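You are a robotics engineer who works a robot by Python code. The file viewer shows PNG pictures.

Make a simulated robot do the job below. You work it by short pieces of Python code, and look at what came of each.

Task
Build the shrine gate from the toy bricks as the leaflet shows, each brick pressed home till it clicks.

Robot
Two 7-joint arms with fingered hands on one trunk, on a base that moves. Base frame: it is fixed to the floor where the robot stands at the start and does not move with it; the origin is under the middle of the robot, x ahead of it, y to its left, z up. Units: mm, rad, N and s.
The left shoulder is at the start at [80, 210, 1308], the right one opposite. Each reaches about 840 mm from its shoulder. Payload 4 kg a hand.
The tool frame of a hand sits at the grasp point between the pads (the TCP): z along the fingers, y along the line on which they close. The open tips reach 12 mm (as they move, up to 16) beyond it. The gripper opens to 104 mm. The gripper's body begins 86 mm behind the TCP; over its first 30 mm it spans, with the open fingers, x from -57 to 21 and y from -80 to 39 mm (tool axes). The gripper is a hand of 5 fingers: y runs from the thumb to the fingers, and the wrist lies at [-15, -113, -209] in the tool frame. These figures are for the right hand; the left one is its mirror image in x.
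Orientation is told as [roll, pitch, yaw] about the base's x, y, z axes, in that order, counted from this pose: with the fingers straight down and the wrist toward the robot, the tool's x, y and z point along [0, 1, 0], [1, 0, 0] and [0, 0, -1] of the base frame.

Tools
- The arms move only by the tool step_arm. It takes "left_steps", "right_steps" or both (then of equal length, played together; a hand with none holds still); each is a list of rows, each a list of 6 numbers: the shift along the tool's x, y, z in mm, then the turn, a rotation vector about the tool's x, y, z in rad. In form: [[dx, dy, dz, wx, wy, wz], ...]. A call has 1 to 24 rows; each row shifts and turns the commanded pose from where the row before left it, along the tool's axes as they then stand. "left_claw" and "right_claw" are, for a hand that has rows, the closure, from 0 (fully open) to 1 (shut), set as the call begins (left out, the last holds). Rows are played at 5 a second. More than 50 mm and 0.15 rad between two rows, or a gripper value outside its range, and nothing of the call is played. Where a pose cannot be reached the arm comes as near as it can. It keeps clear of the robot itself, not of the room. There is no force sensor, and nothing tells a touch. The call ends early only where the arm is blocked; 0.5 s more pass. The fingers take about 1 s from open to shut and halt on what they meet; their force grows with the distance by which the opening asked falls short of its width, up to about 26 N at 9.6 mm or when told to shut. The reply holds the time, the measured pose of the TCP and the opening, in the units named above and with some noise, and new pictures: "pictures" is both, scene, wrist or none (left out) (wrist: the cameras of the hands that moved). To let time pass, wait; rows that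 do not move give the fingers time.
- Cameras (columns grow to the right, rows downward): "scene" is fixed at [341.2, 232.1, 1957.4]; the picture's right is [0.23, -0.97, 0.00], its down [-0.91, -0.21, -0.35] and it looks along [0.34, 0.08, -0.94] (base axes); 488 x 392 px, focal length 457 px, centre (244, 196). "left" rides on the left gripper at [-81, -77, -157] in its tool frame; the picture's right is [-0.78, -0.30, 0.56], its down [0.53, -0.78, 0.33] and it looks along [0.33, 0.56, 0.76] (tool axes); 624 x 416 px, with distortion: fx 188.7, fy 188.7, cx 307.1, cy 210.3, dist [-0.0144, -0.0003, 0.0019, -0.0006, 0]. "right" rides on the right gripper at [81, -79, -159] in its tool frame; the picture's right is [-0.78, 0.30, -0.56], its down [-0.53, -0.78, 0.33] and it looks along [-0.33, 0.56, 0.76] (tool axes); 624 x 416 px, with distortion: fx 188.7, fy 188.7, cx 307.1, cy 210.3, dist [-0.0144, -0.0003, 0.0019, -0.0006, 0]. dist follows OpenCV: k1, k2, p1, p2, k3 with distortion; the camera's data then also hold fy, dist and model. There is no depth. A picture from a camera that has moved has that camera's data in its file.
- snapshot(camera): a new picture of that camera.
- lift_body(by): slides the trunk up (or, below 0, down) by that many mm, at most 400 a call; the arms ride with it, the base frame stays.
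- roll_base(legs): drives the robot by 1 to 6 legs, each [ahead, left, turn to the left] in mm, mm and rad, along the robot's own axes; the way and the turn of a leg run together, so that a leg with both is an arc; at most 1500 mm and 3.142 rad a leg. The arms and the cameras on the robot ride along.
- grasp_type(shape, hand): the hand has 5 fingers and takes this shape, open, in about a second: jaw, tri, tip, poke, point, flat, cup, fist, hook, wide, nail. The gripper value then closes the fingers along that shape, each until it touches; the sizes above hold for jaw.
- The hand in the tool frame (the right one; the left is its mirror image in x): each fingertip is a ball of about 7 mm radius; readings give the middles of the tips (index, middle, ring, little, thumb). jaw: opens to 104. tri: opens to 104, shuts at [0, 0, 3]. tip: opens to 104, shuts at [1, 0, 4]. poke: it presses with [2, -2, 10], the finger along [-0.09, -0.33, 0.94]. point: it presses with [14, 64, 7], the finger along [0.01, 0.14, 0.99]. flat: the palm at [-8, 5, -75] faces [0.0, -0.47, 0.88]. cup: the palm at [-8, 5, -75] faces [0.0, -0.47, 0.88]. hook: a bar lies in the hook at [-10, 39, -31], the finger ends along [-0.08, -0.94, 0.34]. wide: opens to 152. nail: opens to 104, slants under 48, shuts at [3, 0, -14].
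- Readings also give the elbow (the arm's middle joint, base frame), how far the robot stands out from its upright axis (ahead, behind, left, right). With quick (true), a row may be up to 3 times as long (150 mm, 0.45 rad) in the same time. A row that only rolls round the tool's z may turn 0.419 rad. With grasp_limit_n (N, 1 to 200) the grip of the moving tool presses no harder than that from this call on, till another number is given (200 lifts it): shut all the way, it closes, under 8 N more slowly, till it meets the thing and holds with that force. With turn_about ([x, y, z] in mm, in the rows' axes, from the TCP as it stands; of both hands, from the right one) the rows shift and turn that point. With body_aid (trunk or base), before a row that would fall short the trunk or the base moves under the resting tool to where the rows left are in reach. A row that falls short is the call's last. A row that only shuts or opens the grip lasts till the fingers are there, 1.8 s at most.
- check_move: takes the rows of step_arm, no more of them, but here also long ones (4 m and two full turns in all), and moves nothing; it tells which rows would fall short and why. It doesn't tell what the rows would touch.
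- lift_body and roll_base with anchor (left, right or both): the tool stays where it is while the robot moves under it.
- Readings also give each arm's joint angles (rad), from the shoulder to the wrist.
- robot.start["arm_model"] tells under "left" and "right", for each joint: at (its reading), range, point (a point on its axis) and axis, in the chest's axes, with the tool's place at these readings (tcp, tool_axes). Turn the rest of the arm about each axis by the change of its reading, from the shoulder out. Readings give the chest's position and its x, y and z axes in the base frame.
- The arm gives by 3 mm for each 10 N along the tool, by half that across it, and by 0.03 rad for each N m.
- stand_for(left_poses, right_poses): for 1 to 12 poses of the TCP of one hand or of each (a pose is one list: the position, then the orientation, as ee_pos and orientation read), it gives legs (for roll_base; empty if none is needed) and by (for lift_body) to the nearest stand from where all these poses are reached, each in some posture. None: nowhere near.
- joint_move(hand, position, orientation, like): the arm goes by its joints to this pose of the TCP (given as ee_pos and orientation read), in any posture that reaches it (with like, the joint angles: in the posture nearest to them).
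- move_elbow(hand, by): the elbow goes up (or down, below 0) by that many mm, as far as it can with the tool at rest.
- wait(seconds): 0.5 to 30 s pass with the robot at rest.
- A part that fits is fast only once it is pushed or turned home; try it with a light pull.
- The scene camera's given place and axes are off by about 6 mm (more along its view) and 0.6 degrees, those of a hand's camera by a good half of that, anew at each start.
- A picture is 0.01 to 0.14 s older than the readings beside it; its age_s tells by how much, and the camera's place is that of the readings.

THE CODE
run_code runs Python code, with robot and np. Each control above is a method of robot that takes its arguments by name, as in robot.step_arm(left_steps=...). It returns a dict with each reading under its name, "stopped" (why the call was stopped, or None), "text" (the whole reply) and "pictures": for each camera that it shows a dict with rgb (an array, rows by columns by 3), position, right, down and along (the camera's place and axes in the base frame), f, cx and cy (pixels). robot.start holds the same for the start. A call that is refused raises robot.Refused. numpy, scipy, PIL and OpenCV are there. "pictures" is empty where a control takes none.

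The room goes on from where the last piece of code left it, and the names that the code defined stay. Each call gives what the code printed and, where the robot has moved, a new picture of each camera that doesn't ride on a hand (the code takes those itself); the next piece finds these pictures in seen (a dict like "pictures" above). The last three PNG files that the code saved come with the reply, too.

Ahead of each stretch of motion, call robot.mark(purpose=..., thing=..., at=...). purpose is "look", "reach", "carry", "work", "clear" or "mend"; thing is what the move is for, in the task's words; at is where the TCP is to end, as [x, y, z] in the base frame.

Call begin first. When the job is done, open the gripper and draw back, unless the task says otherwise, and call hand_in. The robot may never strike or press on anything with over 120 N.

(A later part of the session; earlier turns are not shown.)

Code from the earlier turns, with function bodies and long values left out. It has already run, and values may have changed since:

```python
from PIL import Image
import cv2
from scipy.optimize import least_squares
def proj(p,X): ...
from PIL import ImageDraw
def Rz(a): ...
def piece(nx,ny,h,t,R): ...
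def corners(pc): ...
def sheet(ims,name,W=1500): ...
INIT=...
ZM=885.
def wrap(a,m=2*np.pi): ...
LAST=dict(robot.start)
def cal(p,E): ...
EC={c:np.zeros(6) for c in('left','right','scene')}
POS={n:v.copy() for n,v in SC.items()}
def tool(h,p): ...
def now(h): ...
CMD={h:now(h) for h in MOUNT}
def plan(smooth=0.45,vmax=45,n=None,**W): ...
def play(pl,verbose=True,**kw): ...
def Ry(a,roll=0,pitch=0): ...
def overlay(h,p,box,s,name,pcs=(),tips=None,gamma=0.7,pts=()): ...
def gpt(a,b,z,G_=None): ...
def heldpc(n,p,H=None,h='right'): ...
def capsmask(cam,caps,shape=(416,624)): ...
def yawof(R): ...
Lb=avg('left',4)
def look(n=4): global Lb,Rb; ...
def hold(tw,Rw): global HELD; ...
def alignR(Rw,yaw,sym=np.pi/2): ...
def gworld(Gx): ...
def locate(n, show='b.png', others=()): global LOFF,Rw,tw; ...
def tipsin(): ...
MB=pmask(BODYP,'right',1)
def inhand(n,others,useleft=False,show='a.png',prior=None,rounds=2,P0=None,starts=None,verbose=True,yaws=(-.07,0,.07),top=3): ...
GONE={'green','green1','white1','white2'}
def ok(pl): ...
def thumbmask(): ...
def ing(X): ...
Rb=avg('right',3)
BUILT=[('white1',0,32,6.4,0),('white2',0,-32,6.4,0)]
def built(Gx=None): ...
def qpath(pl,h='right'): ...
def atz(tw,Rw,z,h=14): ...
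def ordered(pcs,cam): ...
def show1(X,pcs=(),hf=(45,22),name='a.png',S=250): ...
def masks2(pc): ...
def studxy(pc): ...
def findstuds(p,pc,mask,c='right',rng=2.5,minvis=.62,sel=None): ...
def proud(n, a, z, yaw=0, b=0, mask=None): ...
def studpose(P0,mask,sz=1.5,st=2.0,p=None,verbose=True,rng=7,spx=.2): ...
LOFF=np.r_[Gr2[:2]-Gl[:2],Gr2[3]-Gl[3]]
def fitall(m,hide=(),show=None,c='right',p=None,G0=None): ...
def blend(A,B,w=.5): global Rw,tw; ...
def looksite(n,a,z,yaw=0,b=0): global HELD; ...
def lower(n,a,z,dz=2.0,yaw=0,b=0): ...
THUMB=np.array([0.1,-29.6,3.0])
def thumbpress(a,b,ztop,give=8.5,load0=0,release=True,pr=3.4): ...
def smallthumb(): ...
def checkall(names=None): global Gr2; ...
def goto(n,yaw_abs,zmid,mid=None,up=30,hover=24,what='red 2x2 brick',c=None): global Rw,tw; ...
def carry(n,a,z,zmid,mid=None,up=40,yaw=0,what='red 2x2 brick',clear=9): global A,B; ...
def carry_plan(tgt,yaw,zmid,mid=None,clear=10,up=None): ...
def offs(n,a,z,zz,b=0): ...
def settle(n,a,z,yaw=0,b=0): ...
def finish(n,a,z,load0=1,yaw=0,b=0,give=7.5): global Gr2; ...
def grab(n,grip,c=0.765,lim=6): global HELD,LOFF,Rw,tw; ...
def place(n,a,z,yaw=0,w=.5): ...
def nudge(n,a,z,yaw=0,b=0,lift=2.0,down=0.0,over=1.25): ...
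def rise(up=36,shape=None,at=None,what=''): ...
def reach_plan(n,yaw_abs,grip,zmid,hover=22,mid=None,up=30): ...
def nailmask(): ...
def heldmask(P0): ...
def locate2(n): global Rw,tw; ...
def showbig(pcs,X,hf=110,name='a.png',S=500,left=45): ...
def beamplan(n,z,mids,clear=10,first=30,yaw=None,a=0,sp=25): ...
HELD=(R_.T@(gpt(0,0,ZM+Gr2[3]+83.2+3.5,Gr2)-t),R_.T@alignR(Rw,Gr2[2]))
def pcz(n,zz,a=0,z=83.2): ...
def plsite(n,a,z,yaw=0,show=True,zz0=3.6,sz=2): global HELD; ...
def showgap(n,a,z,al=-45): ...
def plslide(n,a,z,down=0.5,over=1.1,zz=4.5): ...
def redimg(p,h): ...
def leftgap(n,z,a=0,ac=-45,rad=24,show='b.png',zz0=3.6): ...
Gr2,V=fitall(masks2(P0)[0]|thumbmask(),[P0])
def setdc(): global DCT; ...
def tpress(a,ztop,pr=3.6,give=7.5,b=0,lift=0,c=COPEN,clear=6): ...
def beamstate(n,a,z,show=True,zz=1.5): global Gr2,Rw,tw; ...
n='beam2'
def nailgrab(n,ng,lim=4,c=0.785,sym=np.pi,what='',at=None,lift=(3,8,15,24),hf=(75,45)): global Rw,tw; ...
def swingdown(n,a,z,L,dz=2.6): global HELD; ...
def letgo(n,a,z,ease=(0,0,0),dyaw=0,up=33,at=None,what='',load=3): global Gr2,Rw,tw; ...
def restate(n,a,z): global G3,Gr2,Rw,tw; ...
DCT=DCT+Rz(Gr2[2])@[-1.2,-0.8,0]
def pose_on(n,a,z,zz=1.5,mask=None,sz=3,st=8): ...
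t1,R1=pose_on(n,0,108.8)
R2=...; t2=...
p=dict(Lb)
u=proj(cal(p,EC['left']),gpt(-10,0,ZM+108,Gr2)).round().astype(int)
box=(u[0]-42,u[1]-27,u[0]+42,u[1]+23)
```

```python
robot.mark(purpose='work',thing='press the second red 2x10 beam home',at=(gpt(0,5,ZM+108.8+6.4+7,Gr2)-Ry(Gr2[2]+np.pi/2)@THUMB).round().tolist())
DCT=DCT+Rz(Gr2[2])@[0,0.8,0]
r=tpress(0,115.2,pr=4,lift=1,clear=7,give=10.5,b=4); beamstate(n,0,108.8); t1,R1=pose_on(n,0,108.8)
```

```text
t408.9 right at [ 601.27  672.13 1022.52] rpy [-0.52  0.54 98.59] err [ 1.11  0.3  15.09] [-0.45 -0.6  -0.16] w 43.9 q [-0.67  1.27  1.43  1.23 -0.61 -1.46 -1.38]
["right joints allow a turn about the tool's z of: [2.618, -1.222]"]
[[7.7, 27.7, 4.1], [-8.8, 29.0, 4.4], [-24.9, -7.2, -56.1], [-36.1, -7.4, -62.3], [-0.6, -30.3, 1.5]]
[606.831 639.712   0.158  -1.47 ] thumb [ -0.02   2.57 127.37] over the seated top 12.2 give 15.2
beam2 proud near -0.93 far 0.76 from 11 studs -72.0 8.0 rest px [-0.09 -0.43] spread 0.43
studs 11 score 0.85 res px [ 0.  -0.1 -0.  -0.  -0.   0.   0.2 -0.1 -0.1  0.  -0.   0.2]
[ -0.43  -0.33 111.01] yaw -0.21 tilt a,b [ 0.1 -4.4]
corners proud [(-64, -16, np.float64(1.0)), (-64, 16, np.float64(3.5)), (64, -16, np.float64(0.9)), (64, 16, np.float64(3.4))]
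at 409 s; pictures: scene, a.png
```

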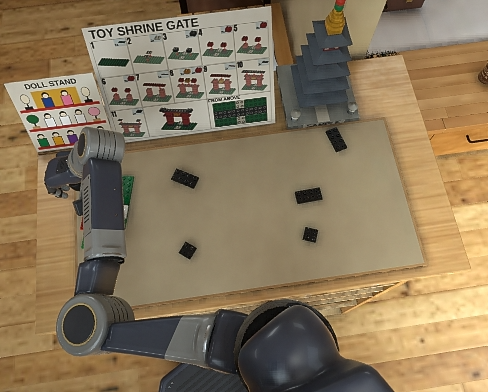

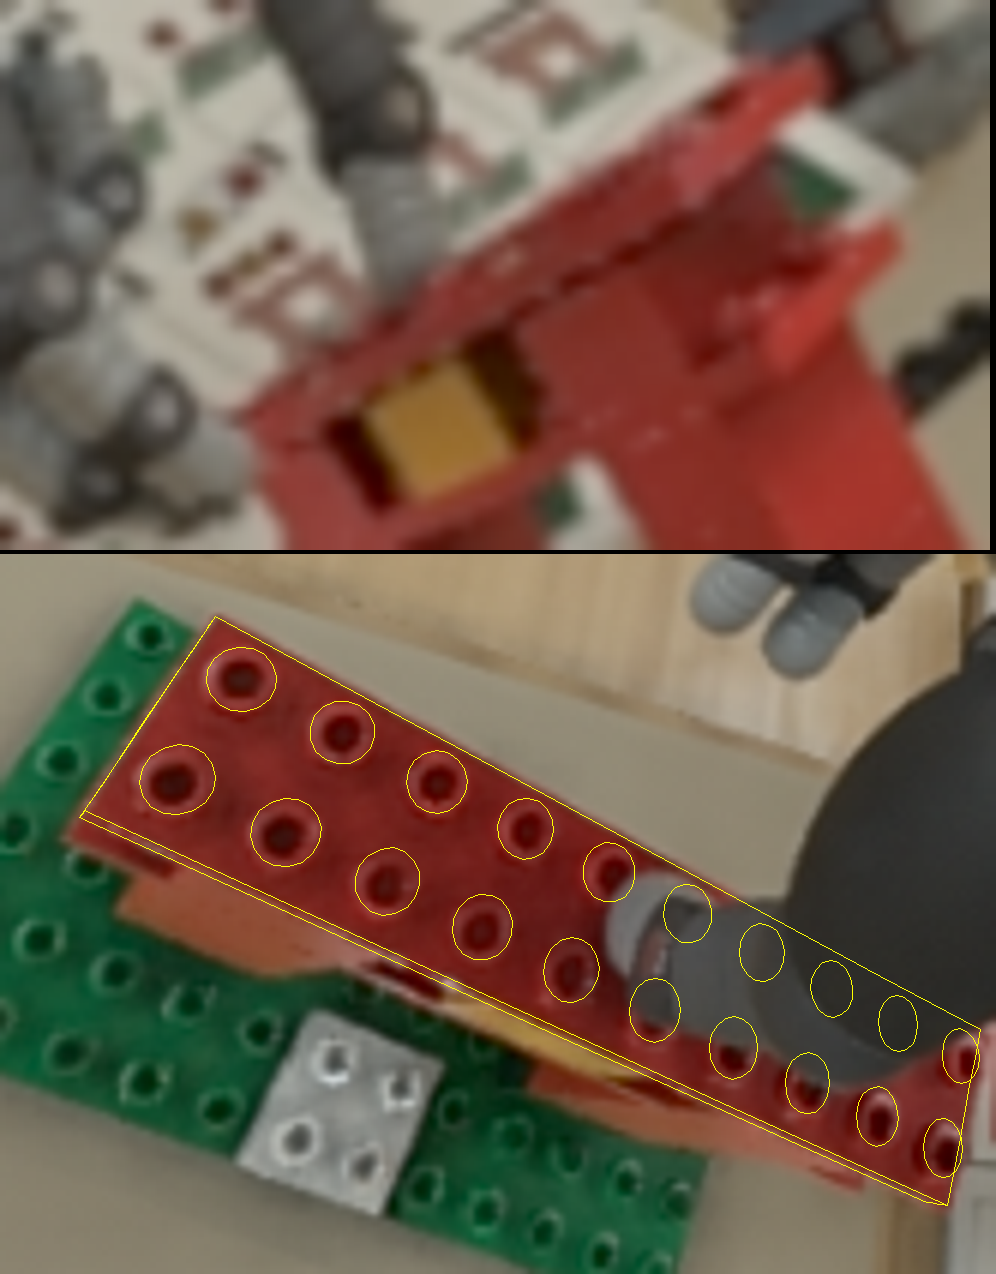

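```python
p,R=CMD['right']; e=Rz(Gr2[2])@[0,1.5,-6]
r=play({'right':[(p+e*f,R) for f in (.35,.7,1)]}); print(r['right_fingertips'])
beamstate(n,0,108.8); t1,R1=pose_on(n,0,108.8)
```

```text
t409.9 right at [ 600.18  673.62 1021.97] rpy [-0.61  1.04 98.54] err [ 0.25  0.31 20.53] [-0.94 -0.76 -0.2 ] w 41.9 q [-0.67  1.26  1.42  1.22 -0.62 -1.46 -1.37]
["right joints allow a turn about the tool's z of: [2.618, -1.222]"]
[[7.7, 27.7, 4.1], [-8.8, 29.0, 4.4], [-24.9, -7.2, -56.1], [-36.1, -7.4, -62.3], [0.3, -30.1, 3.5]]
[605.421 640.944   0.159  -1.343] thumb [ -0.57   2.94 124.95] over the seated top 9.8 give 20.5
beam2 proud near -1.03 far 0.19 from 11 studs -72.0 8.0 rest px [ 0.1  -0.02] spread 0.27
studs 10 score 0.85 res px [ 0.1 -0.1 -0.1 -0.1 -0.1  0.2  0.1  0.   0.   0.1  0.   0. ]
[ -0.76  -0.66 109.92] yaw -0.02 tilt a,b [ 0.7 -0.1]
corners proud [(-64, -16, np.float64(1.9)), (-64, 16, np.float64(1.9)), (64, -16, np.float64(0.4)), (64, 16, np.float64(0.4))]
at 410 s; pictures: scene, a.png
```

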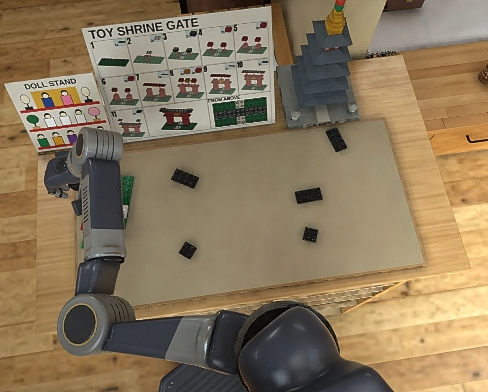

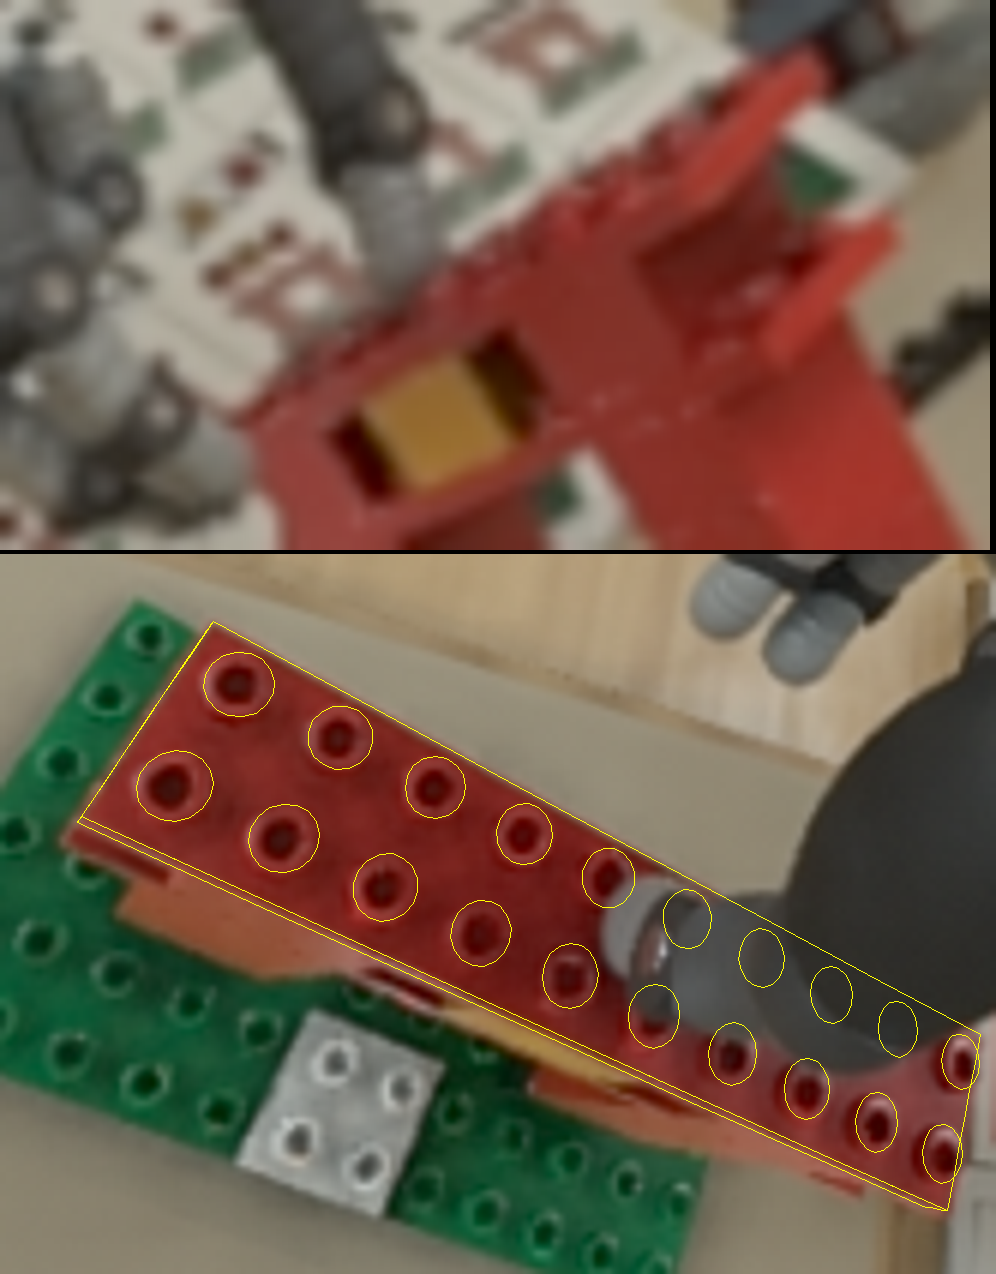

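```python
BUILT.append(('beam2',0,0,108.8,0)); GONE.add('beam2')
n='k41'; print(POS[n],np.degrees(POS[n][2]))
rise(46,'nail',at=np.r_[POS[n][:2],ZM-7],what='black 2x4 plate')
look(); Gr2,V=fitall(thumbmask()); print(Gr2.round(3)); m=nailmask(); proud('beam2',0,108.8,mask=m); t1,R1=pose_on('beam2',0,108.8,zz=0,mask=m)
p=dict(Lb); p['position']=p['position']+LOFF; u=proj(cal(p,EC['left']),gpt(-10,0,ZM+100,Gr2)).round().astype(int); box=(u[0]-42,u[1]-27,u[0]+42,u[1]+27)
sheet([overlay('left',p,box,13,None,[]),overlay('right',Rb,(170,160,370,290),5.4,None,[built()[-1]])],'a.png',W=1100)
```

```text
[731.62800949 480.74078113   1.40239203] 80.35114467462088
["right joints allow a turn about the tool's z of: [2.618, -1.222]"]
[605.716 640.385   0.159  -2.265]
beam2 proud -0.05 from 12 studs; rest px [-0.03 -0.28] spread 0.15
studs 12 score 0.83 res px [-0.  -0.   0.   0.  -0.1 -0.1  0.   0.1  0.2  0.1  0.1  0. ]
[ -0.12  -0.53 109.81] yaw -0.14 tilt a,b [-0.  -0.1]
corners proud [(-64, -16, np.float64(1.0)), (-64, 16, np.float64(1.0)), (64, -16, np.float64(1.0)), (64, 16, np.float64(1.1))]
at 414 s; pictures: scene, a.png
```

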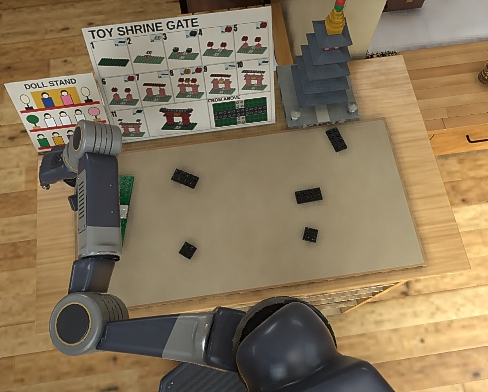

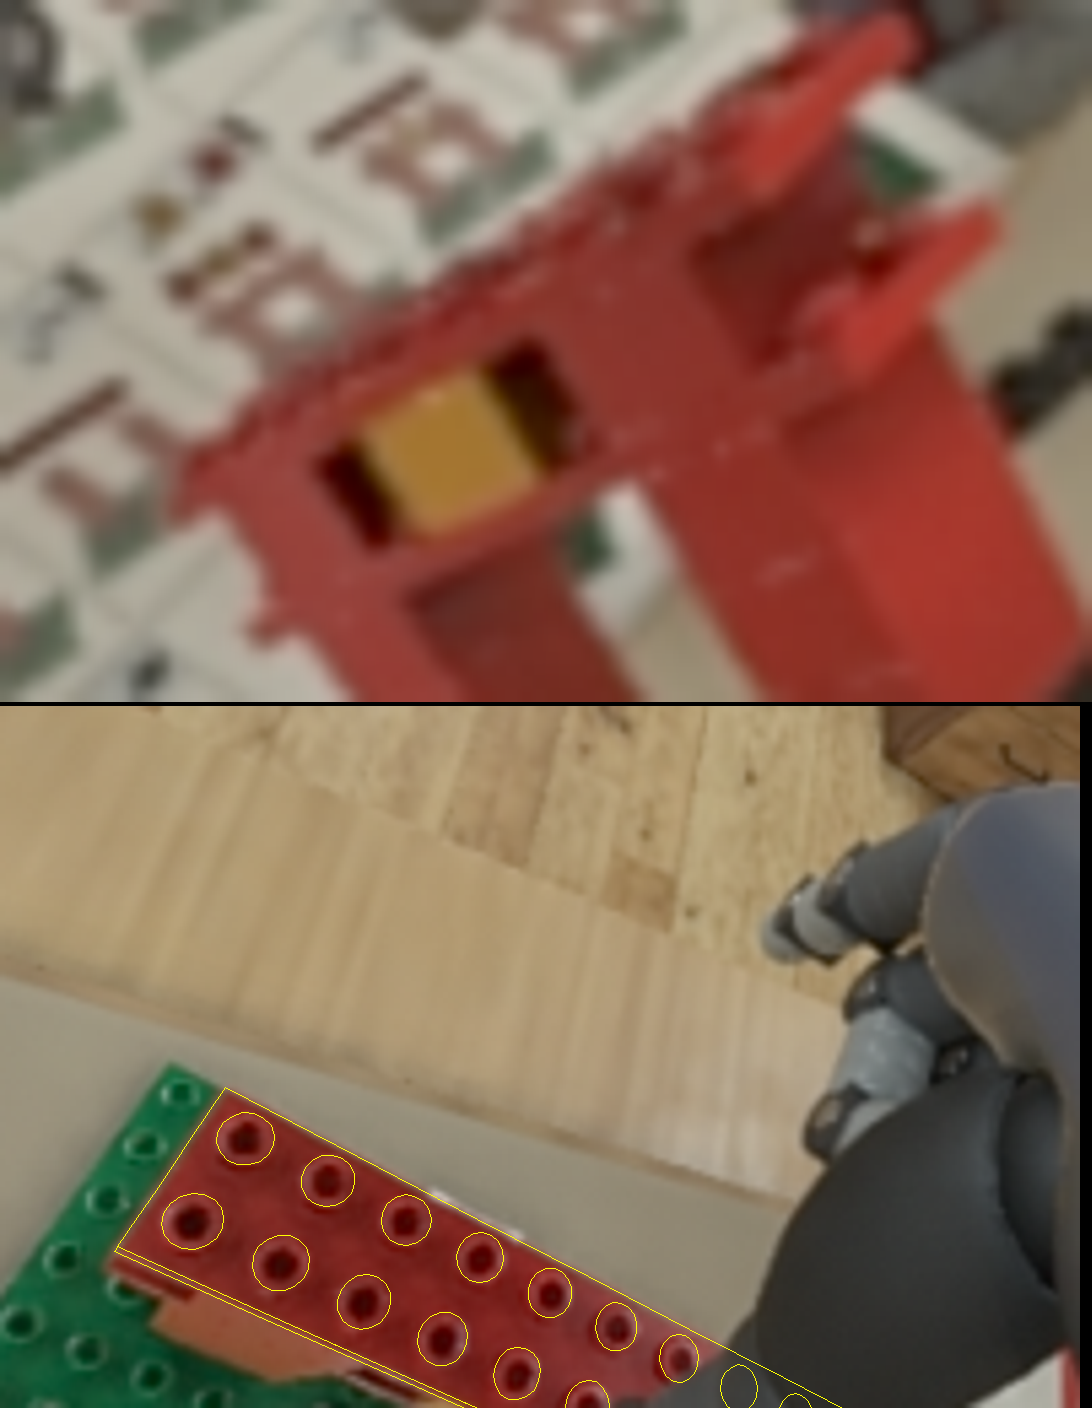

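```python
NG=np.array([1.6,-0.8,-7.3]); GRIP=NG
pl,pg=reach_plan(n,-9.6,NG,ZM+140,up=0,hover=20,mid=[(660,560,np.radians(52),ZM+140)]); o=ok(pl); print(o,len(pl['right'])); qpath(pl)
if o.startswith('every'):
    r=play(pl,right_claw=0.60); look(8); tw,Rw=locate(n,show='b.png'); tipsin(); show1(tw,[piece(*INIT[n][:3],tw,Rw)],(50,25))
```

```text
every row is in reach 18
min q2 0.73  min margin 0.55  max err 0.0 [-0.72  0.73  1.26  1.39 -1.06 -1.1   0.64]
t422.3 right at [734.89 480.59 908.39] rpy [ 0.03  0.27 -9.76] err [ 1.55 -0.24 -0.72] [ 0.07  0.26 -0.11] w 42.0 q [-0.74  1.1   1.73  1.4  -1.4  -0.76  0.47]
["right joints allow a turn about the tool's z of: [1.745, -3.142]"]
k41 at [730.66 479.69 893.61] normal [0. 0.] yaw 79.44 moved [-0.97 -1.05 -1.81] [-0.   0.  -0.9] rms [1.6] sd [0.11 0.14 0.28] [54, 55, 57]
in tool [-1.61 -3.96 14.81]
tips in piece [array([  3.2, -32.1,  28.8]), array([ 2.8, 25. , 29.4])]
at 422 s; pictures: scene, b.png, a.png
```

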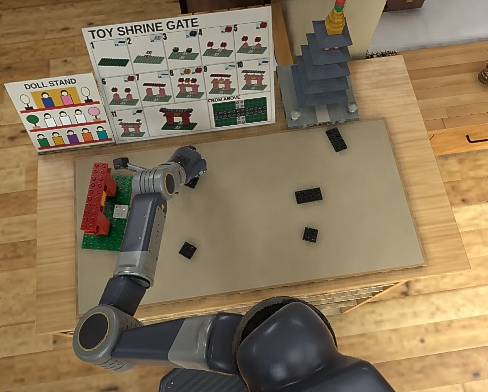

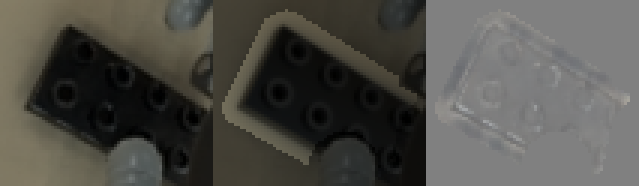

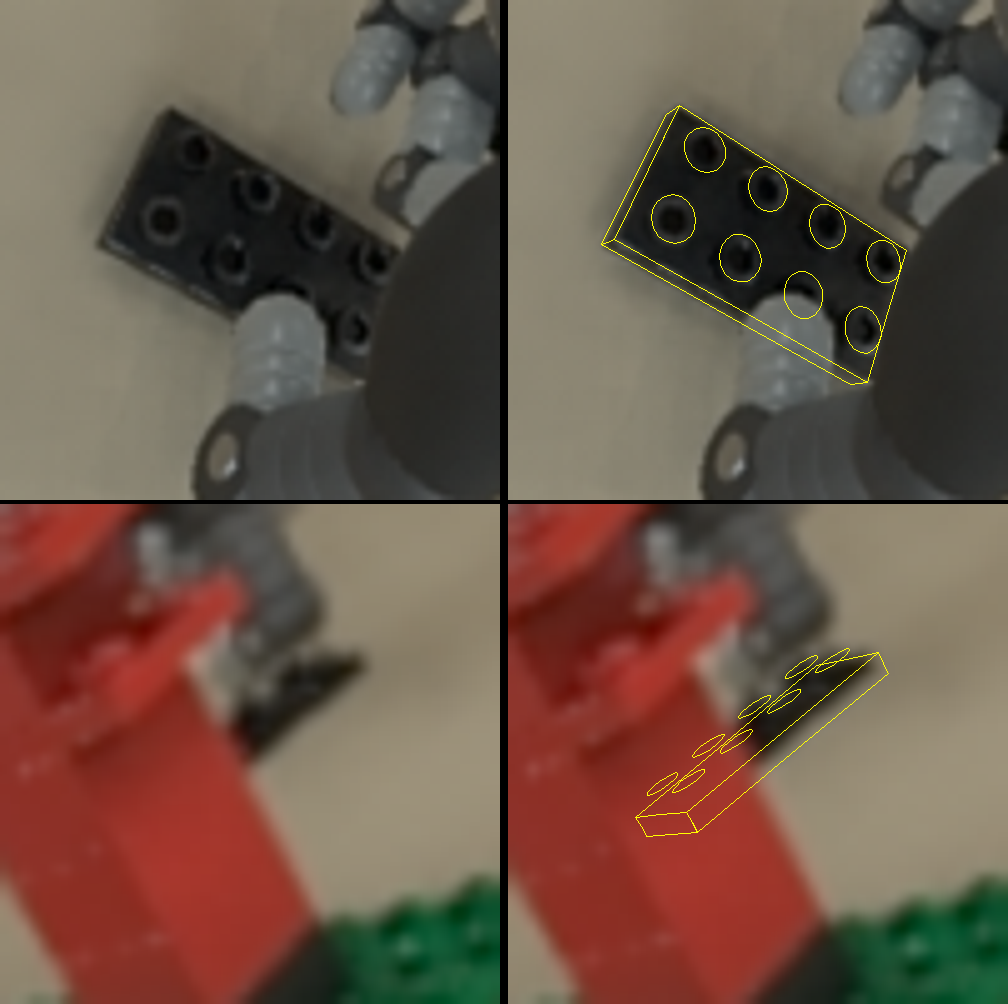

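```python
def bright(p,g=3.0):
    q=dict(p); q['rgb']=np.clip(p['rgb']*g,0,255); return q
for g in (1,3):
    P0=piece(*INIT[n][:3],tw,Rw); t_,R_,S=studpose(P0,heldmask(P0),2.0,.1,rng=3,p=bright(Rb,g)); t,R=tool('right',Rb)
    print(g,t_.round(2),np.degrees(yawof(R_)).round(2),(R.T@(t_-t)).round(2))
sheet([s['im'] for s in S],'a.png')
```

```text
studs 6 score 0.79 res px [-0.1  0.  -0.1  2.2  0.2 -0.1 -0.  -0.1 -0.1  0.1  0.1  0. ]
1 [730.3  480.26 894.64] 80.33 [-1.11 -4.41 13.77]
studs 6 score 0.80 res px [-0.1  0.1  1.4  2.6  0.1 -0.1 -0.1 -0.1 -0.1  0.1  0.1 -0. ]
3 [730.4  480.1  894.25] 80.18 [-1.24 -4.28 14.16]
at 422 s; pictures: a.png
```

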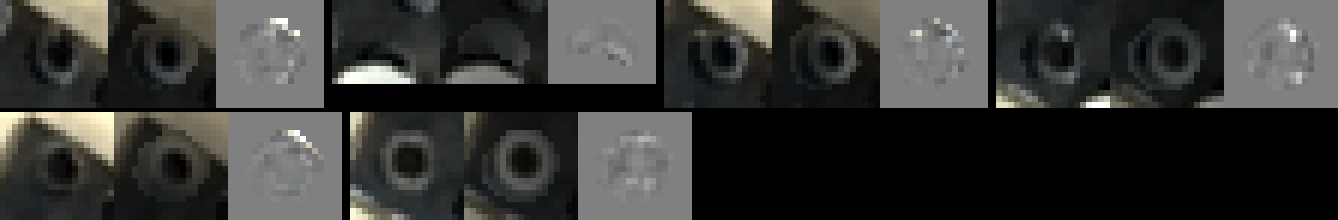

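```python
_nailmask0=nailmask
def nailmask():
    t,R=tool('right',Rb); T=np.array(LAST['right_fingertips']); W=lambda v:t+R@np.array(v,float)
    return _nailmask0()|capsmask(cal(Rb,EC['right']),[(W(T[4]+[0,1.5,0]),W(T[4]+[0,-14,-4]),8.8)])
P0=piece(*INIT[n][:3],tw,Rw); tw,Rw,S=studpose(P0,heldmask(P0),2.0,.1,rng=3); print(tw.round(2))
nailgrab(n,NG,lim=3.5,what='black 2x4 plate',at=gpt(-64,0,ZM+115.2-4,Gr2),hf=(50,25))
```

```text
studs 5 score 0.79 res px [-0.7  1.4  0.2 -0.3  0.1 -0.2 -0.2 -0.   0.1  0.2]
[730.23 480.71 895.81]
["right joints allow a turn about the tool's z of: [1.745, -3.142]"]
[[1.2, 28.1, -14.1], [-10.1, -3.6, -46.7], [-24.8, -6.7, -55.1], [-35.8, -8.5, -60.7], [1.6, -29.0, -14.5]]
studs 6 score 0.79 res px [ 1.4  0.7  0.5 -0.  -0.1  0.1  0.1 -0.2 -0.2  0.1  0.  -0.2]
in tool [ 1.47  0.42 -4.82] studs 6
t424.4 right at [730.   477.42 888.88] rpy [-0.18  0.2  -8.64] err [ 0.79 -1.73  1.15] [-0.15  0.23 -0.04] w 29.2 q [-0.76  1.07  1.76  1.38 -1.38 -0.71  0.47]
["right joints allow a turn about the tool's z of: [1.745, -3.142]"]
[[3.0, 20.3, -13.6], [-9.9, -3.3, -48.2], [-25.8, -7.2, -55.8], [-36.9, -8.0, -63.0], [2.6, -24.6, -14.9]]
t425.6 right at [729.42 478.29 911.77] rpy [-0.21  0.25 -8.61] err [ 0.2  -0.87  0.04] [-0.17  0.28 -0.01] w 27.1 q [-0.77  1.1   1.74  1.43 -1.38 -0.75  0.43]
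["right joints allow a turn about the tool's z of: [1.92, -3.316]"]
[[2.2, 20.4, -14.0], [-8.8, -3.8, -54.2], [-25.4, -5.8, -60.7], [-35.6, -7.4, -67.1], [2.2, -21.7, -14.9]]
studs 4 score 0.79 res px [-0.2  0.1  0.2 -0.1  0.1 -0.1 -0.1  0.1]
[728.67 480.78 917.91] 81.77 tilt in tool x,y [ 4.1 -5.1] in tool [ 2.33 -1.13 -6.15]
tips in piece [array([ -0.8, -22.1,   5.9]), array([-0.7, 19.7, 10.5])]
at 426 s; pictures: scene, a.png
```

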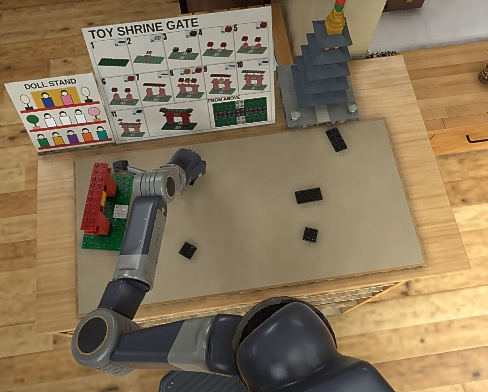

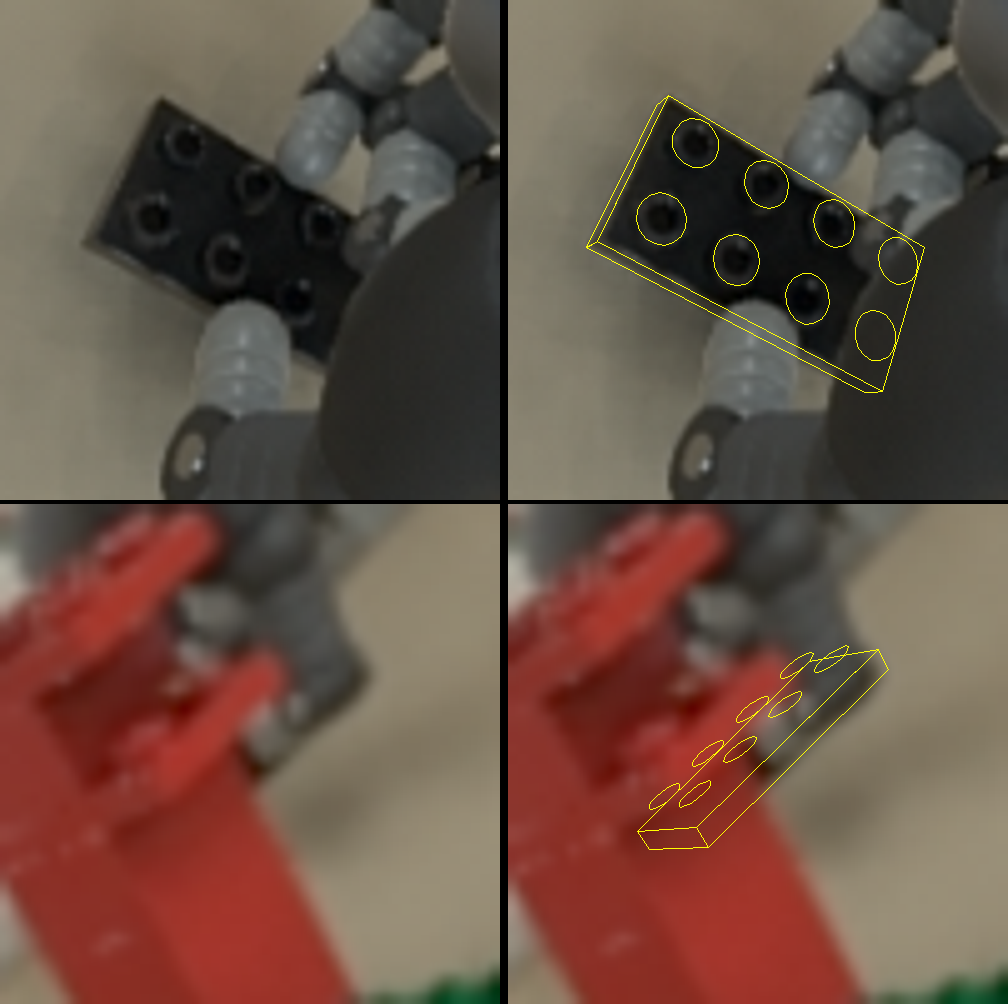

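```python
def topmask(q,pcs,d=5):
    M=np.zeros((416,624),np.uint8)
    for pc in pcs: cv2.fillConvexPoly(M,cv2.convexHull(proj(q,corners(pc)).round().astype(np.int32)),1)
    return cv2.dilate(M,np.ones((d,d),np.uint8))>0
def topref(hide,m,verbose=True):
    # shift the gate's frame so that the topmost visible studs fit: same height as the work
    global Gr2
    q=cal(Rb,EC['right']); Bs=[(B_,pc) for B_,pc in zip(BUILT,built()) if B_[3]>108]; X=[];UV=[]
    for B_,pc in Bs:
        above=[p2 for B2,p2 in Bs if B2[3]>B_[3]+1]
        S,q=findstuds(Rb,pc,m|topmask(q,list(hide)+above),rng=1.5,minvis=.8)
        X+=[pc['t']+pc['R']@s['X'] for s in S]; UV+=[s['uv'] for s in S]
    if len(X)<2: print('topref: only',len(X),'studs'); return
    X=np.array(X); UV=np.array(UV); c=X.mean(0)
    f=lambda v:np.r_[((proj(q,(X-c)@Rz(v[2]).T+c+[v[0],v[1],v[3]])-UV)/.2).ravel(),v[2]/.003,v[3]/.7]
    s=least_squares(f,[0,0,0,0.],loss='soft_l1'); v=s.x
    g=(np.r_[Gr2[:2],0]-c)@Rz(v[2]).T+c+[v[0],v[1],0]; Gr2=np.r_[g[:2],Gr2[2]+v[2],Gr2[3]+v[3]]
    if verbose: print('topref',len(X),'studs, shift a,b',(Rz(-Gr2[2])@[v[0],v[1],0])[:2].round(2),'z %.2f yaw %.2f'%(v[3],np.degrees(v[2])),'rms px %.2f'%(.2*np.sqrt(np.median(s.fun[:-2]**2))))
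def ksite(n,a,z,level=False,sz=2,st=5,rng=6,show=True):
    global Gr2,tw,Rw,LOFF,HELD
    if level:
        t,R=now('right'); h=INIT[n][2]+4.5; top=t+R@(HELD[0]+HELD[1][:,2]*h); y=yawof(R@HELD[1]); HELD=(R.T@(top-[0,0,h]-t),R.T@Rz(y))
    look(8); P0=heldpc(n,Rb); m=masks2(P0)[0]|thumbmask()
    tw,Rw,S=studpose(P0,heldmask(P0),sz,st,rng=rng); hold(tw,Rw); P0=heldpc(n,Rb)
    Gr2,V1=fitall(m,[P0]); topref([P0],nailmask() if LAST['right_shape']=='nail' else thumbmask())
    Gl,V=fitall(masks2(P0)[1],[P0],c='left',p=Lb); LOFF=np.r_[Gr2[:2]-Gl[:2],Gr2[3]-Gl[3]]
    print('green',Gr2.round(3),'| piece',ing(tw)-[a,0,z],'yaw %.2f'%np.degrees(wrap(yawof(Rw)-Gr2[2],np.pi/2)),'tilt a,b',np.degrees(Rz(-Gr2[2])@Rw[:,2])[:2].round(1),'in tool',HELD[0].round(2),'hand',ing(tool('right',Rb)[0]))
    if level: print('   if 3.3 proud',offs(n,a,z,3.3).round(2),'if 4.5',offs(n,a,z,4.5).round(2))
    if show: kshow([piece(*INIT[n][:3],tw,Rw)],tw)
def kshow(pcs,X,name='a.png'):
    p=dict(Lb); p['position']=p['position']+LOFF; u=proj(cal(p,EC['left']),X).round().astype(int); box=(u[0]-30,u[1]-20,u[0]+30,u[1]+20)
    u=proj(cal(Rb,EC['right']),X).round().astype(int); bx=(u[0]-68,u[1]-45,u[0]+52,u[1]+40)
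    sheet([overlay('right',Rb,bx,5,None,[],gamma=.55),overlay('right',Rb,bx,5,None,pcs,gamma=.55),overlay('left',p,box,10,None,[]),overlay('left',p,box,10,None,pcs)],name,W=1220)
pl,hv=beamplan(n,115.2,[(718,486,70,2),(655,525,138,45),(580,575,142,82)],clear=11,sp=30,a=-64)
o=ok(pl); print(o,len(pl['right']),hv); qpath(pl)
if o.startswith('every'):
    r=play(pl); print(r['right_fingertips']); ksite(n,-64,115.2)
```

```text
every row is in reach 19 [ 545.84816272  633.55658016 1020.96309461]
min q2 0.78  min margin 0.52  max err 0.0 [-0.9   1.34  1.62  1.53 -0.7  -1.47 -1.52]
t430.3 right at [ 546.37  632.93 1021.85] rpy [ 0.05 -0.17 98.93] err [ 0.52 -0.63  0.89] [0.16 0.08 0.22] w 27.1 q [-0.89  1.22  1.49  1.55 -0.57 -1.56 -1.44]
["right joints allow a turn about the tool's z of: [3.316, -2.094]"]
[[2.2, 20.4, -14.0], [-8.8, -3.8, -54.2], [-25.4, -5.8, -60.7], [-35.6, -7.4, -67.1], [2.2, -21.7, -14.9]]
studs 4 score 0.79 res px [ 0.1  0.  -0.   0.  -0.1 -0.1  0.   0. ]
topref: only 0 studs
green [605.634 639.549   0.161  -0.681] | piece [ 1.78  1.82 16.69] yaw 0.08 tilt a,b [-4.8 -3.9] in tool [ 2.66 -1.13 -4.77] hand [-59.56   2.95 127.12]
at 430 s; pictures: scene, a.png
```

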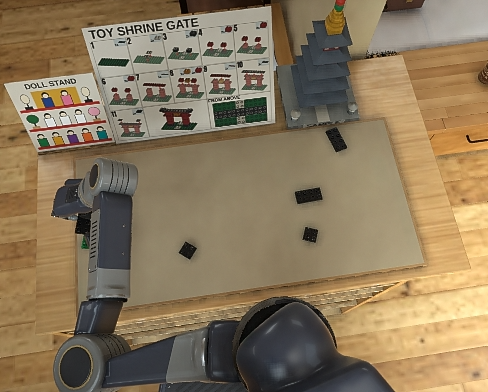

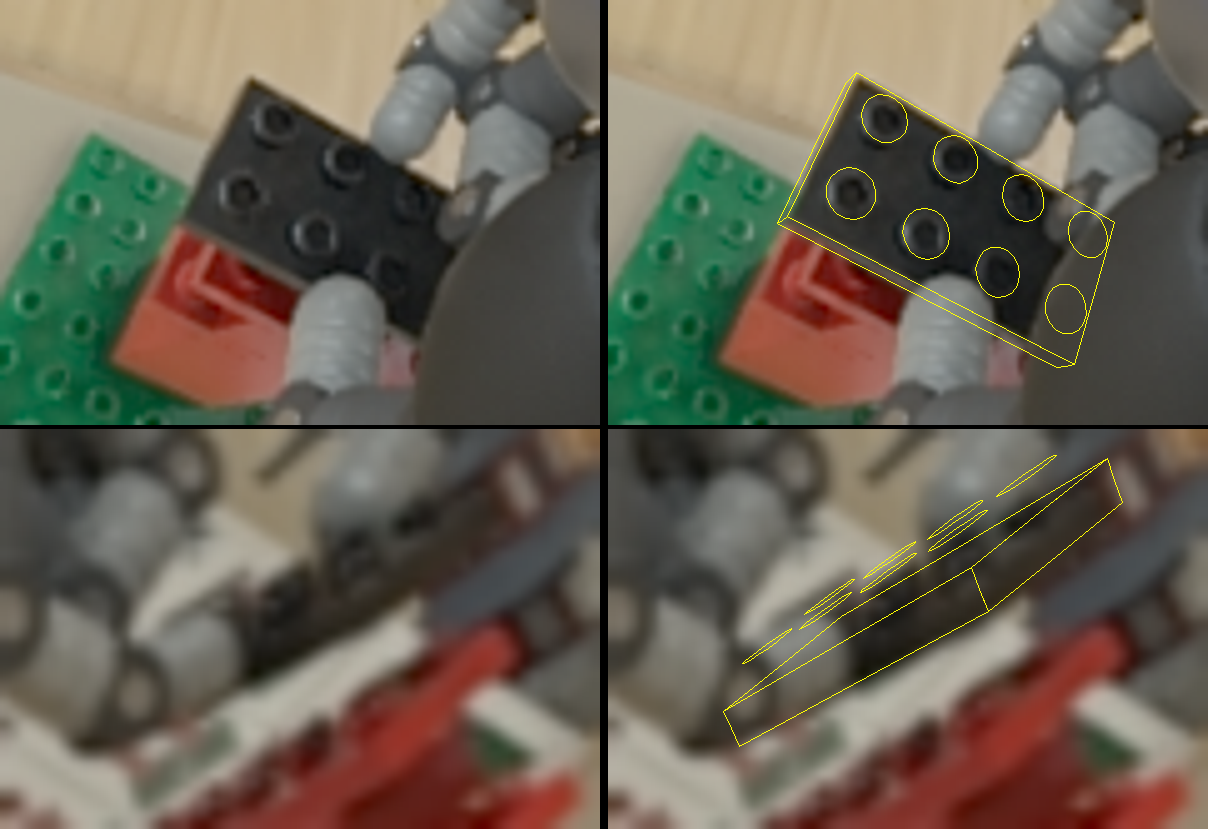

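```python
def kdown(n,a,z,da=0,dz=2.8,tiltb=.5):
    global HELD
    e=Rz(Gr2[2]); nrm=e.T@Rw[:,2]; nrm[1]*=tiltb; piv=tw+e@nrm*6
    p,R=CMD['right']; dy=-wrap(yawof(Rw)-Gr2[2],np.pi/2); Rn=Rz(dy)@R; a_=now('right')[0]; off=p-piv+(Rz(dy)@(a_-piv)-(a_-piv))
    end=gpt(a+da,0,ZM+Gr2[3]+z+dz+6,Gr2)+off
    r=play(plan(right=[(end+[0,0,6],Rn,6),(end,Rn,3)],smooth=0.3)); print(r['right_fingertips'])
    t,R_=now('right'); HELD=(R_.T@(gpt(a+da,0,ZM+Gr2[3]+z+4,Gr2)-t),R_.T@alignR(Rw,Gr2[2]))
    ksite(n,a,z,level=True,sz=1,st=2)
kdown(n,-64,115.2)
```

```text
t431.5 right at [ 546.36  628.15 1009.83] rpy [ 0.02 -0.27 98.97] err [ 1.51 -3.61  2.72] [0.26 0.06 0.33] w 27.2 q [-0.9   1.19  1.51  1.55 -0.54 -1.54 -1.45]
["right joints allow a turn about the tool's z of: [3.491, -2.094]"]
[[2.2, 20.4, -14.0], [-8.8, -3.8, -54.2], [-25.4, -5.8, -60.7], [-35.6, -7.4, -67.1], [2.2, -21.7, -14.9]]
studs 5 score 0.79 res px [ 1.3  1.3 -0.1 -0.1 -0.2 -0.2 -0.3  0.6  0.4 -0.2]
topref: only 0 studs
green [605.568 638.597   0.16   -0.437] | piece [-0.17 -1.33  4.88] yaw 1.19 tilt a,b [ 4.8 -6.5] in tool [ 4.06 -0.46 -5.22] hand [-60.11  -0.86 114.86]
   if 3.3 proud [ 0.65 -0.49] if 4.5 [ 0.02 -1.13]
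at 431 s; pictures: scene, a.png
```

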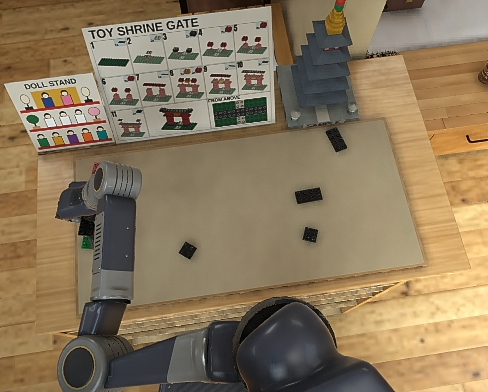

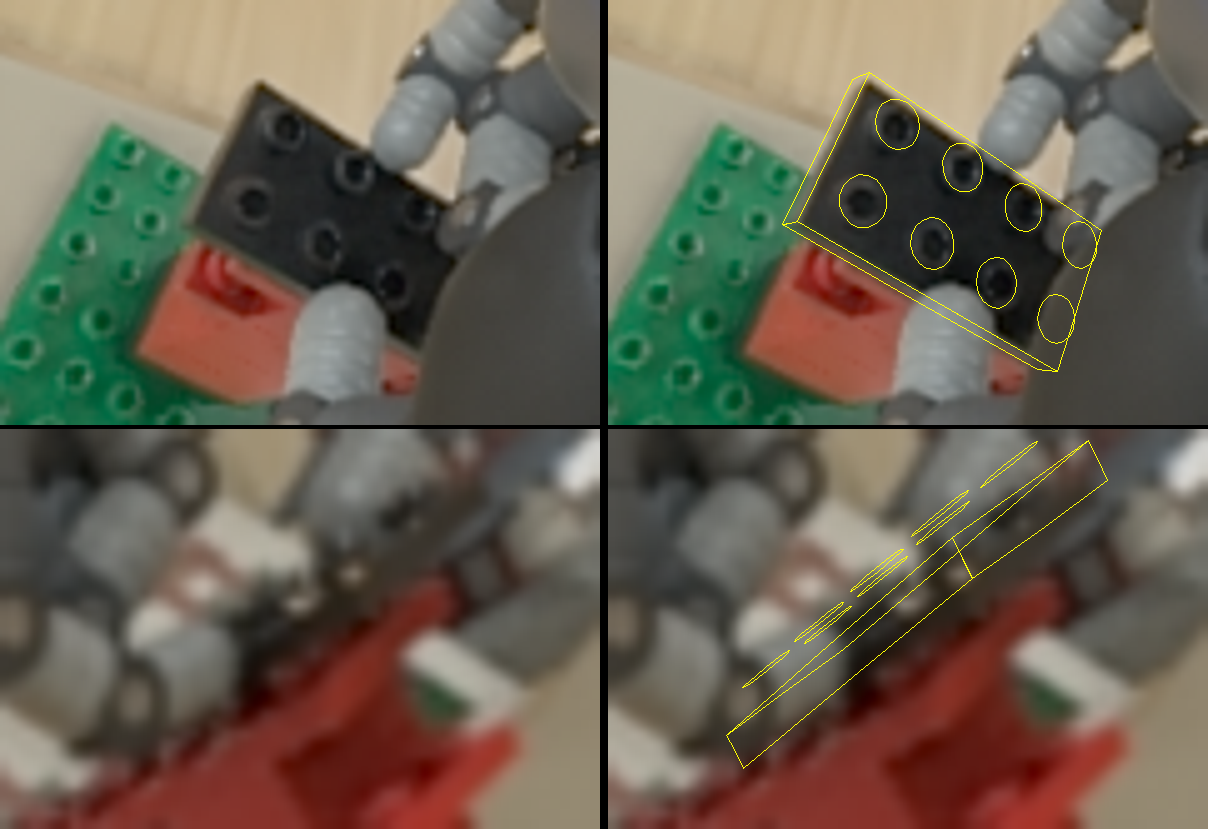

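```python
def klevel(n,a,z,zz=4.0,show=True,start=None,mask=None):
    global tw,Rw
    h=INIT[n][2]+4.5
    t0=atz(tw,Rw,ZM+Gr2[3]+z+zz,h=h) if start is None else start; R0=Rz(yawof(Rw)); P0=piece(*INIT[n][:3],t0,R0)
    t2,R2=inhand(n,[gworld(Gr2)]+ordered(built(),Rb['position']),useleft=False,P0=P0,prior=[3,3,.05,.002,.002,.1],starts=[(0,0,0)],yaws=(0,),show='b.png',verbose=False,top=1)
    P1=piece(*INIT[n][:3],t2,R2); S,q=findstuds(Rb,P1,heldmask(P1) if mask is None else mask,rng=1,minvis=.75)
    X=np.array([s['X'] for s in S]); UV=np.array([s['uv'] for s in S])
    f=lambda v:((proj(q,X@(Rz(v[2])@R2).T+t2+[v[0],v[1],0])-UV)/.2).ravel()
    s=least_squares(f,[0,0,0.],loss='cauchy'); t1=t2+np.r_[s.x[:2],0]; R1=Rz(s.x[2])@R2
    Y=lambda R_:np.degrees(wrap(yawof(R_)-Gr2[2],np.pi/2))
    print('  at %.1f proud: studs'%zz,(ing(t1)-[a,0,z])[:2].round(2),'yaw %.2f'%Y(R1),'res',(s.fun*.2).round(1),'| outline',(ing(t2)-[a,0,z])[:2].round(2),'yaw %.2f'%Y(R2))
    blend((t1,R1),(t2,R2),.4); print('  blend: if 3.3',offs(n,a,z,3.3).round(2),'if 4.5',offs(n,a,z,4.5).round(2),'yaw %.2f'%Y(Rw),'in tool',HELD[0].round(2))
    if show: kshow([piece(*INIT[n][:3],tw,Rw)],tw)
    return S
S=klevel(n,-64,115.2); sheet([s['im'] for s in S],'c.png')
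```

```text
at 4.0 proud: studs [ 1.48 -2.17] yaw -1.73 res [-0.3  0.3  0.  -0.7 -0.   0.   0.4 -1.1] | outline [ 1.85 -1.45] yaw -0.63
  blend: if 3.3 [ 2.01 -1.49] if 4.5 [ 1.38 -2.14] yaw -1.29 in tool [ 2.26 -1.01 -4.38]
at 431 s; pictures: b.png, a.png, c.png
```

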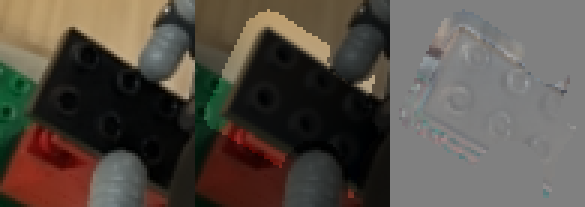

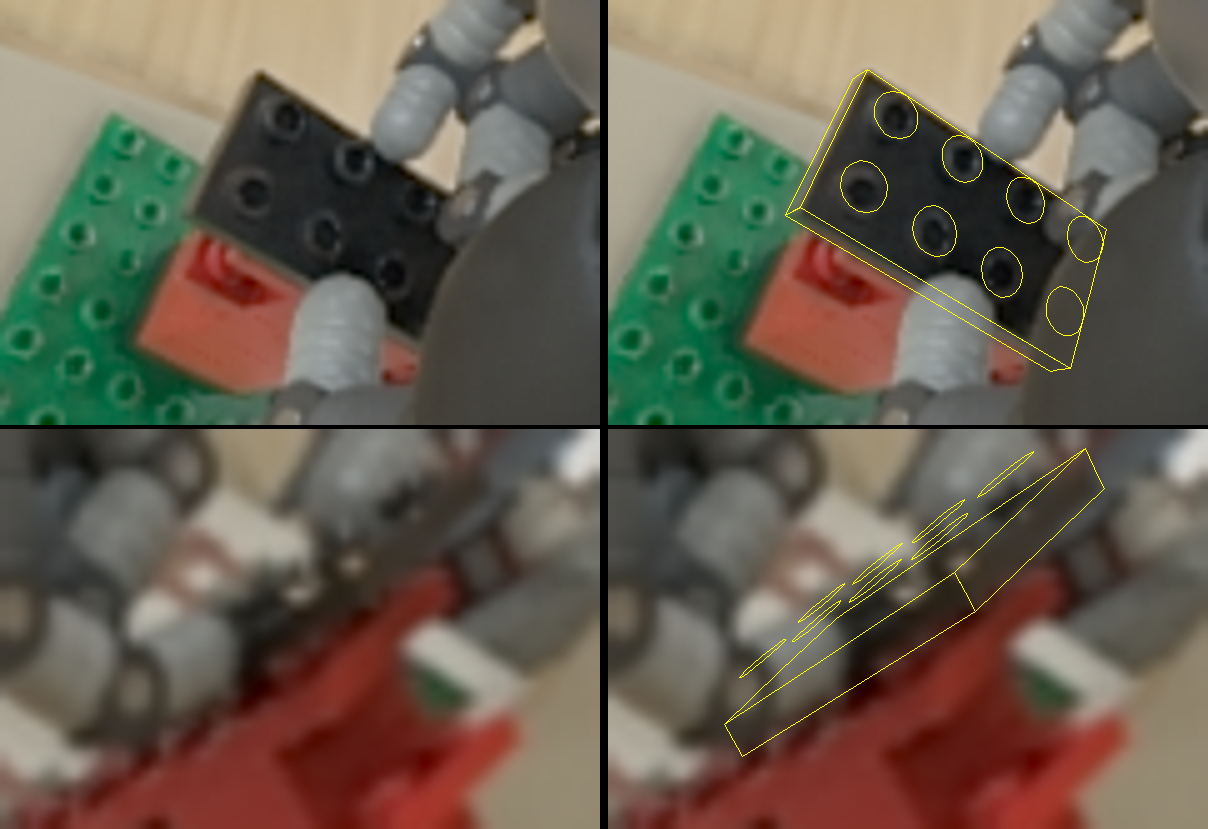

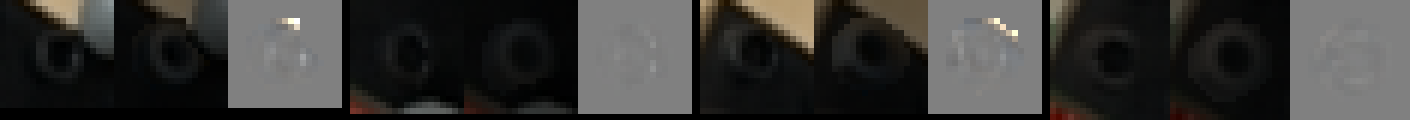

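```python
def kstuds(P0,mask,thr=62,p=None,rng=1.5):
    p=Rb if p is None else p; g=p['rgb'].max(2); br=cv2.dilate((g>thr+25).astype(np.uint8),cv2.getStructuringElement(cv2.MORPH_CROSS,(3,3)))>0
    q=cal(p,EC['right']); I=np.clip(p['rgb'].mean(2),0,70).astype(np.float32); out=[]; R_=P0['R']; H,W=I.shape
    bad=mask|br
    for k,S in enumerate(studxy(P0)):
        c=P0['t']+R_@(S+[0,0,4.5]); u=proj(q,c)
        if not(9<u[0]<W-9 and 9<u[1]<H-9): continue
        J=np.array([proj(q,c+R_[:,0])-u,proj(q,c+R_[:,1])-u]).T; Ji=np.linalg.inv(J)
        x0,y0=np.round(u).astype(int); yy,xx=np.mgrid[y0-8:y0+9,x0-8:x0+9]; D=np.stack([xx-u[0],yy-u[1]],-1)@Ji.T
        w=(~bad[yy,xx])&(np.linalg.norm(D,axis=-1)<6.3); full=(np.linalg.norm(D,axis=-1)<4.5)
        if (w&full).sum()<.75*full.sum(): continue
        Y=I[yy,xx][w]; Dw=D[w]; from scipy.special import erf
        def res(v):
            d=Dw-v; r=np.linalg.norm(d,axis=1)+1e-6; s=.75*1.414
            hole=.5*(1-erf((r-RH)/s)); ring=.5*(1-erf((r-4.8)/s))-hole; cs,sn=d[:,0]/r,d[:,1]/r; out_=1-hole-ring
            Bm=np.c_[hole,ring,out_,ring*cs,ring*sn,out_*cs,out_*sn,ring*(cs*cs-sn*sn),ring*cs*sn]
            Bm=np.r_[Bm,np.diag([0,0,0,.5,.5,.5,.5,.7,.7])]; y=np.r_[Y,np.zeros(9)]
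            co=np.linalg.lstsq(Bm,y,rcond=None)[0]; return y-Bm@co,co
        gs=np.arange(-rng,rng+.01,.5); v=min(((a,b) for a in gs for b in gs),key=lambda v:(res(np.array(v))[0]**2).sum())
        s=least_squares(lambda v:res(v)[0],np.array(v,float)); co=res(s.x)[1]
        if co[1]-co[0]<5: continue
        out.append(dict(k=k,X=S+[0,0,4.5],uv=u+J@s.x,d=s.x,con=co[1]-co[0],rms=np.sqrt((s.fun**2).mean())))
    return out,q
RH=2.9
look(16); P0=piece(*INIT[n][:3],tw,Rw); S,q=kstuds(P0,MB)
for s in S: print(s['k'],s['X'],s['d'].round(2),round(s['con'],1),round(s['rms'],1))
u=proj(q,tw).round().astype(int); bx=(u[0]-42,u[1]-36,u[0]+34,u[1]+22); k=14
im=Image.fromarray(np.clip(Rb['rgb']*3.2,0,255).astype(np.uint8)).crop(bx); im=im.resize((im.width*k,im.height*k),Image.BICUBIC); d=ImageDraw.Draw(im)
for s in S:
    v=(s['uv']-bx[:2]+.5)*k-.5; d.ellipse([v[0]-4,v[1]-4,v[0]+4,v[1]+4],outline=(255,0,255))
im.save('a.png')
```

```text
3 [-8.   8.  10.9] [-0.16  0.25] 8.2 2.4
4 [ 8.  -8.  10.9] [0.04 0.42] 14.2 5.4
5 [ 8.   8.  10.9] [0.39 1.01] 11.6 2.1
6 [24.  -8.  10.9] [0.7  0.79] 17.8 3.0
7 [24.   8.  10.9] [0.31 1.33] 16.6 1.9
at 431 s; pictures: a.png
```

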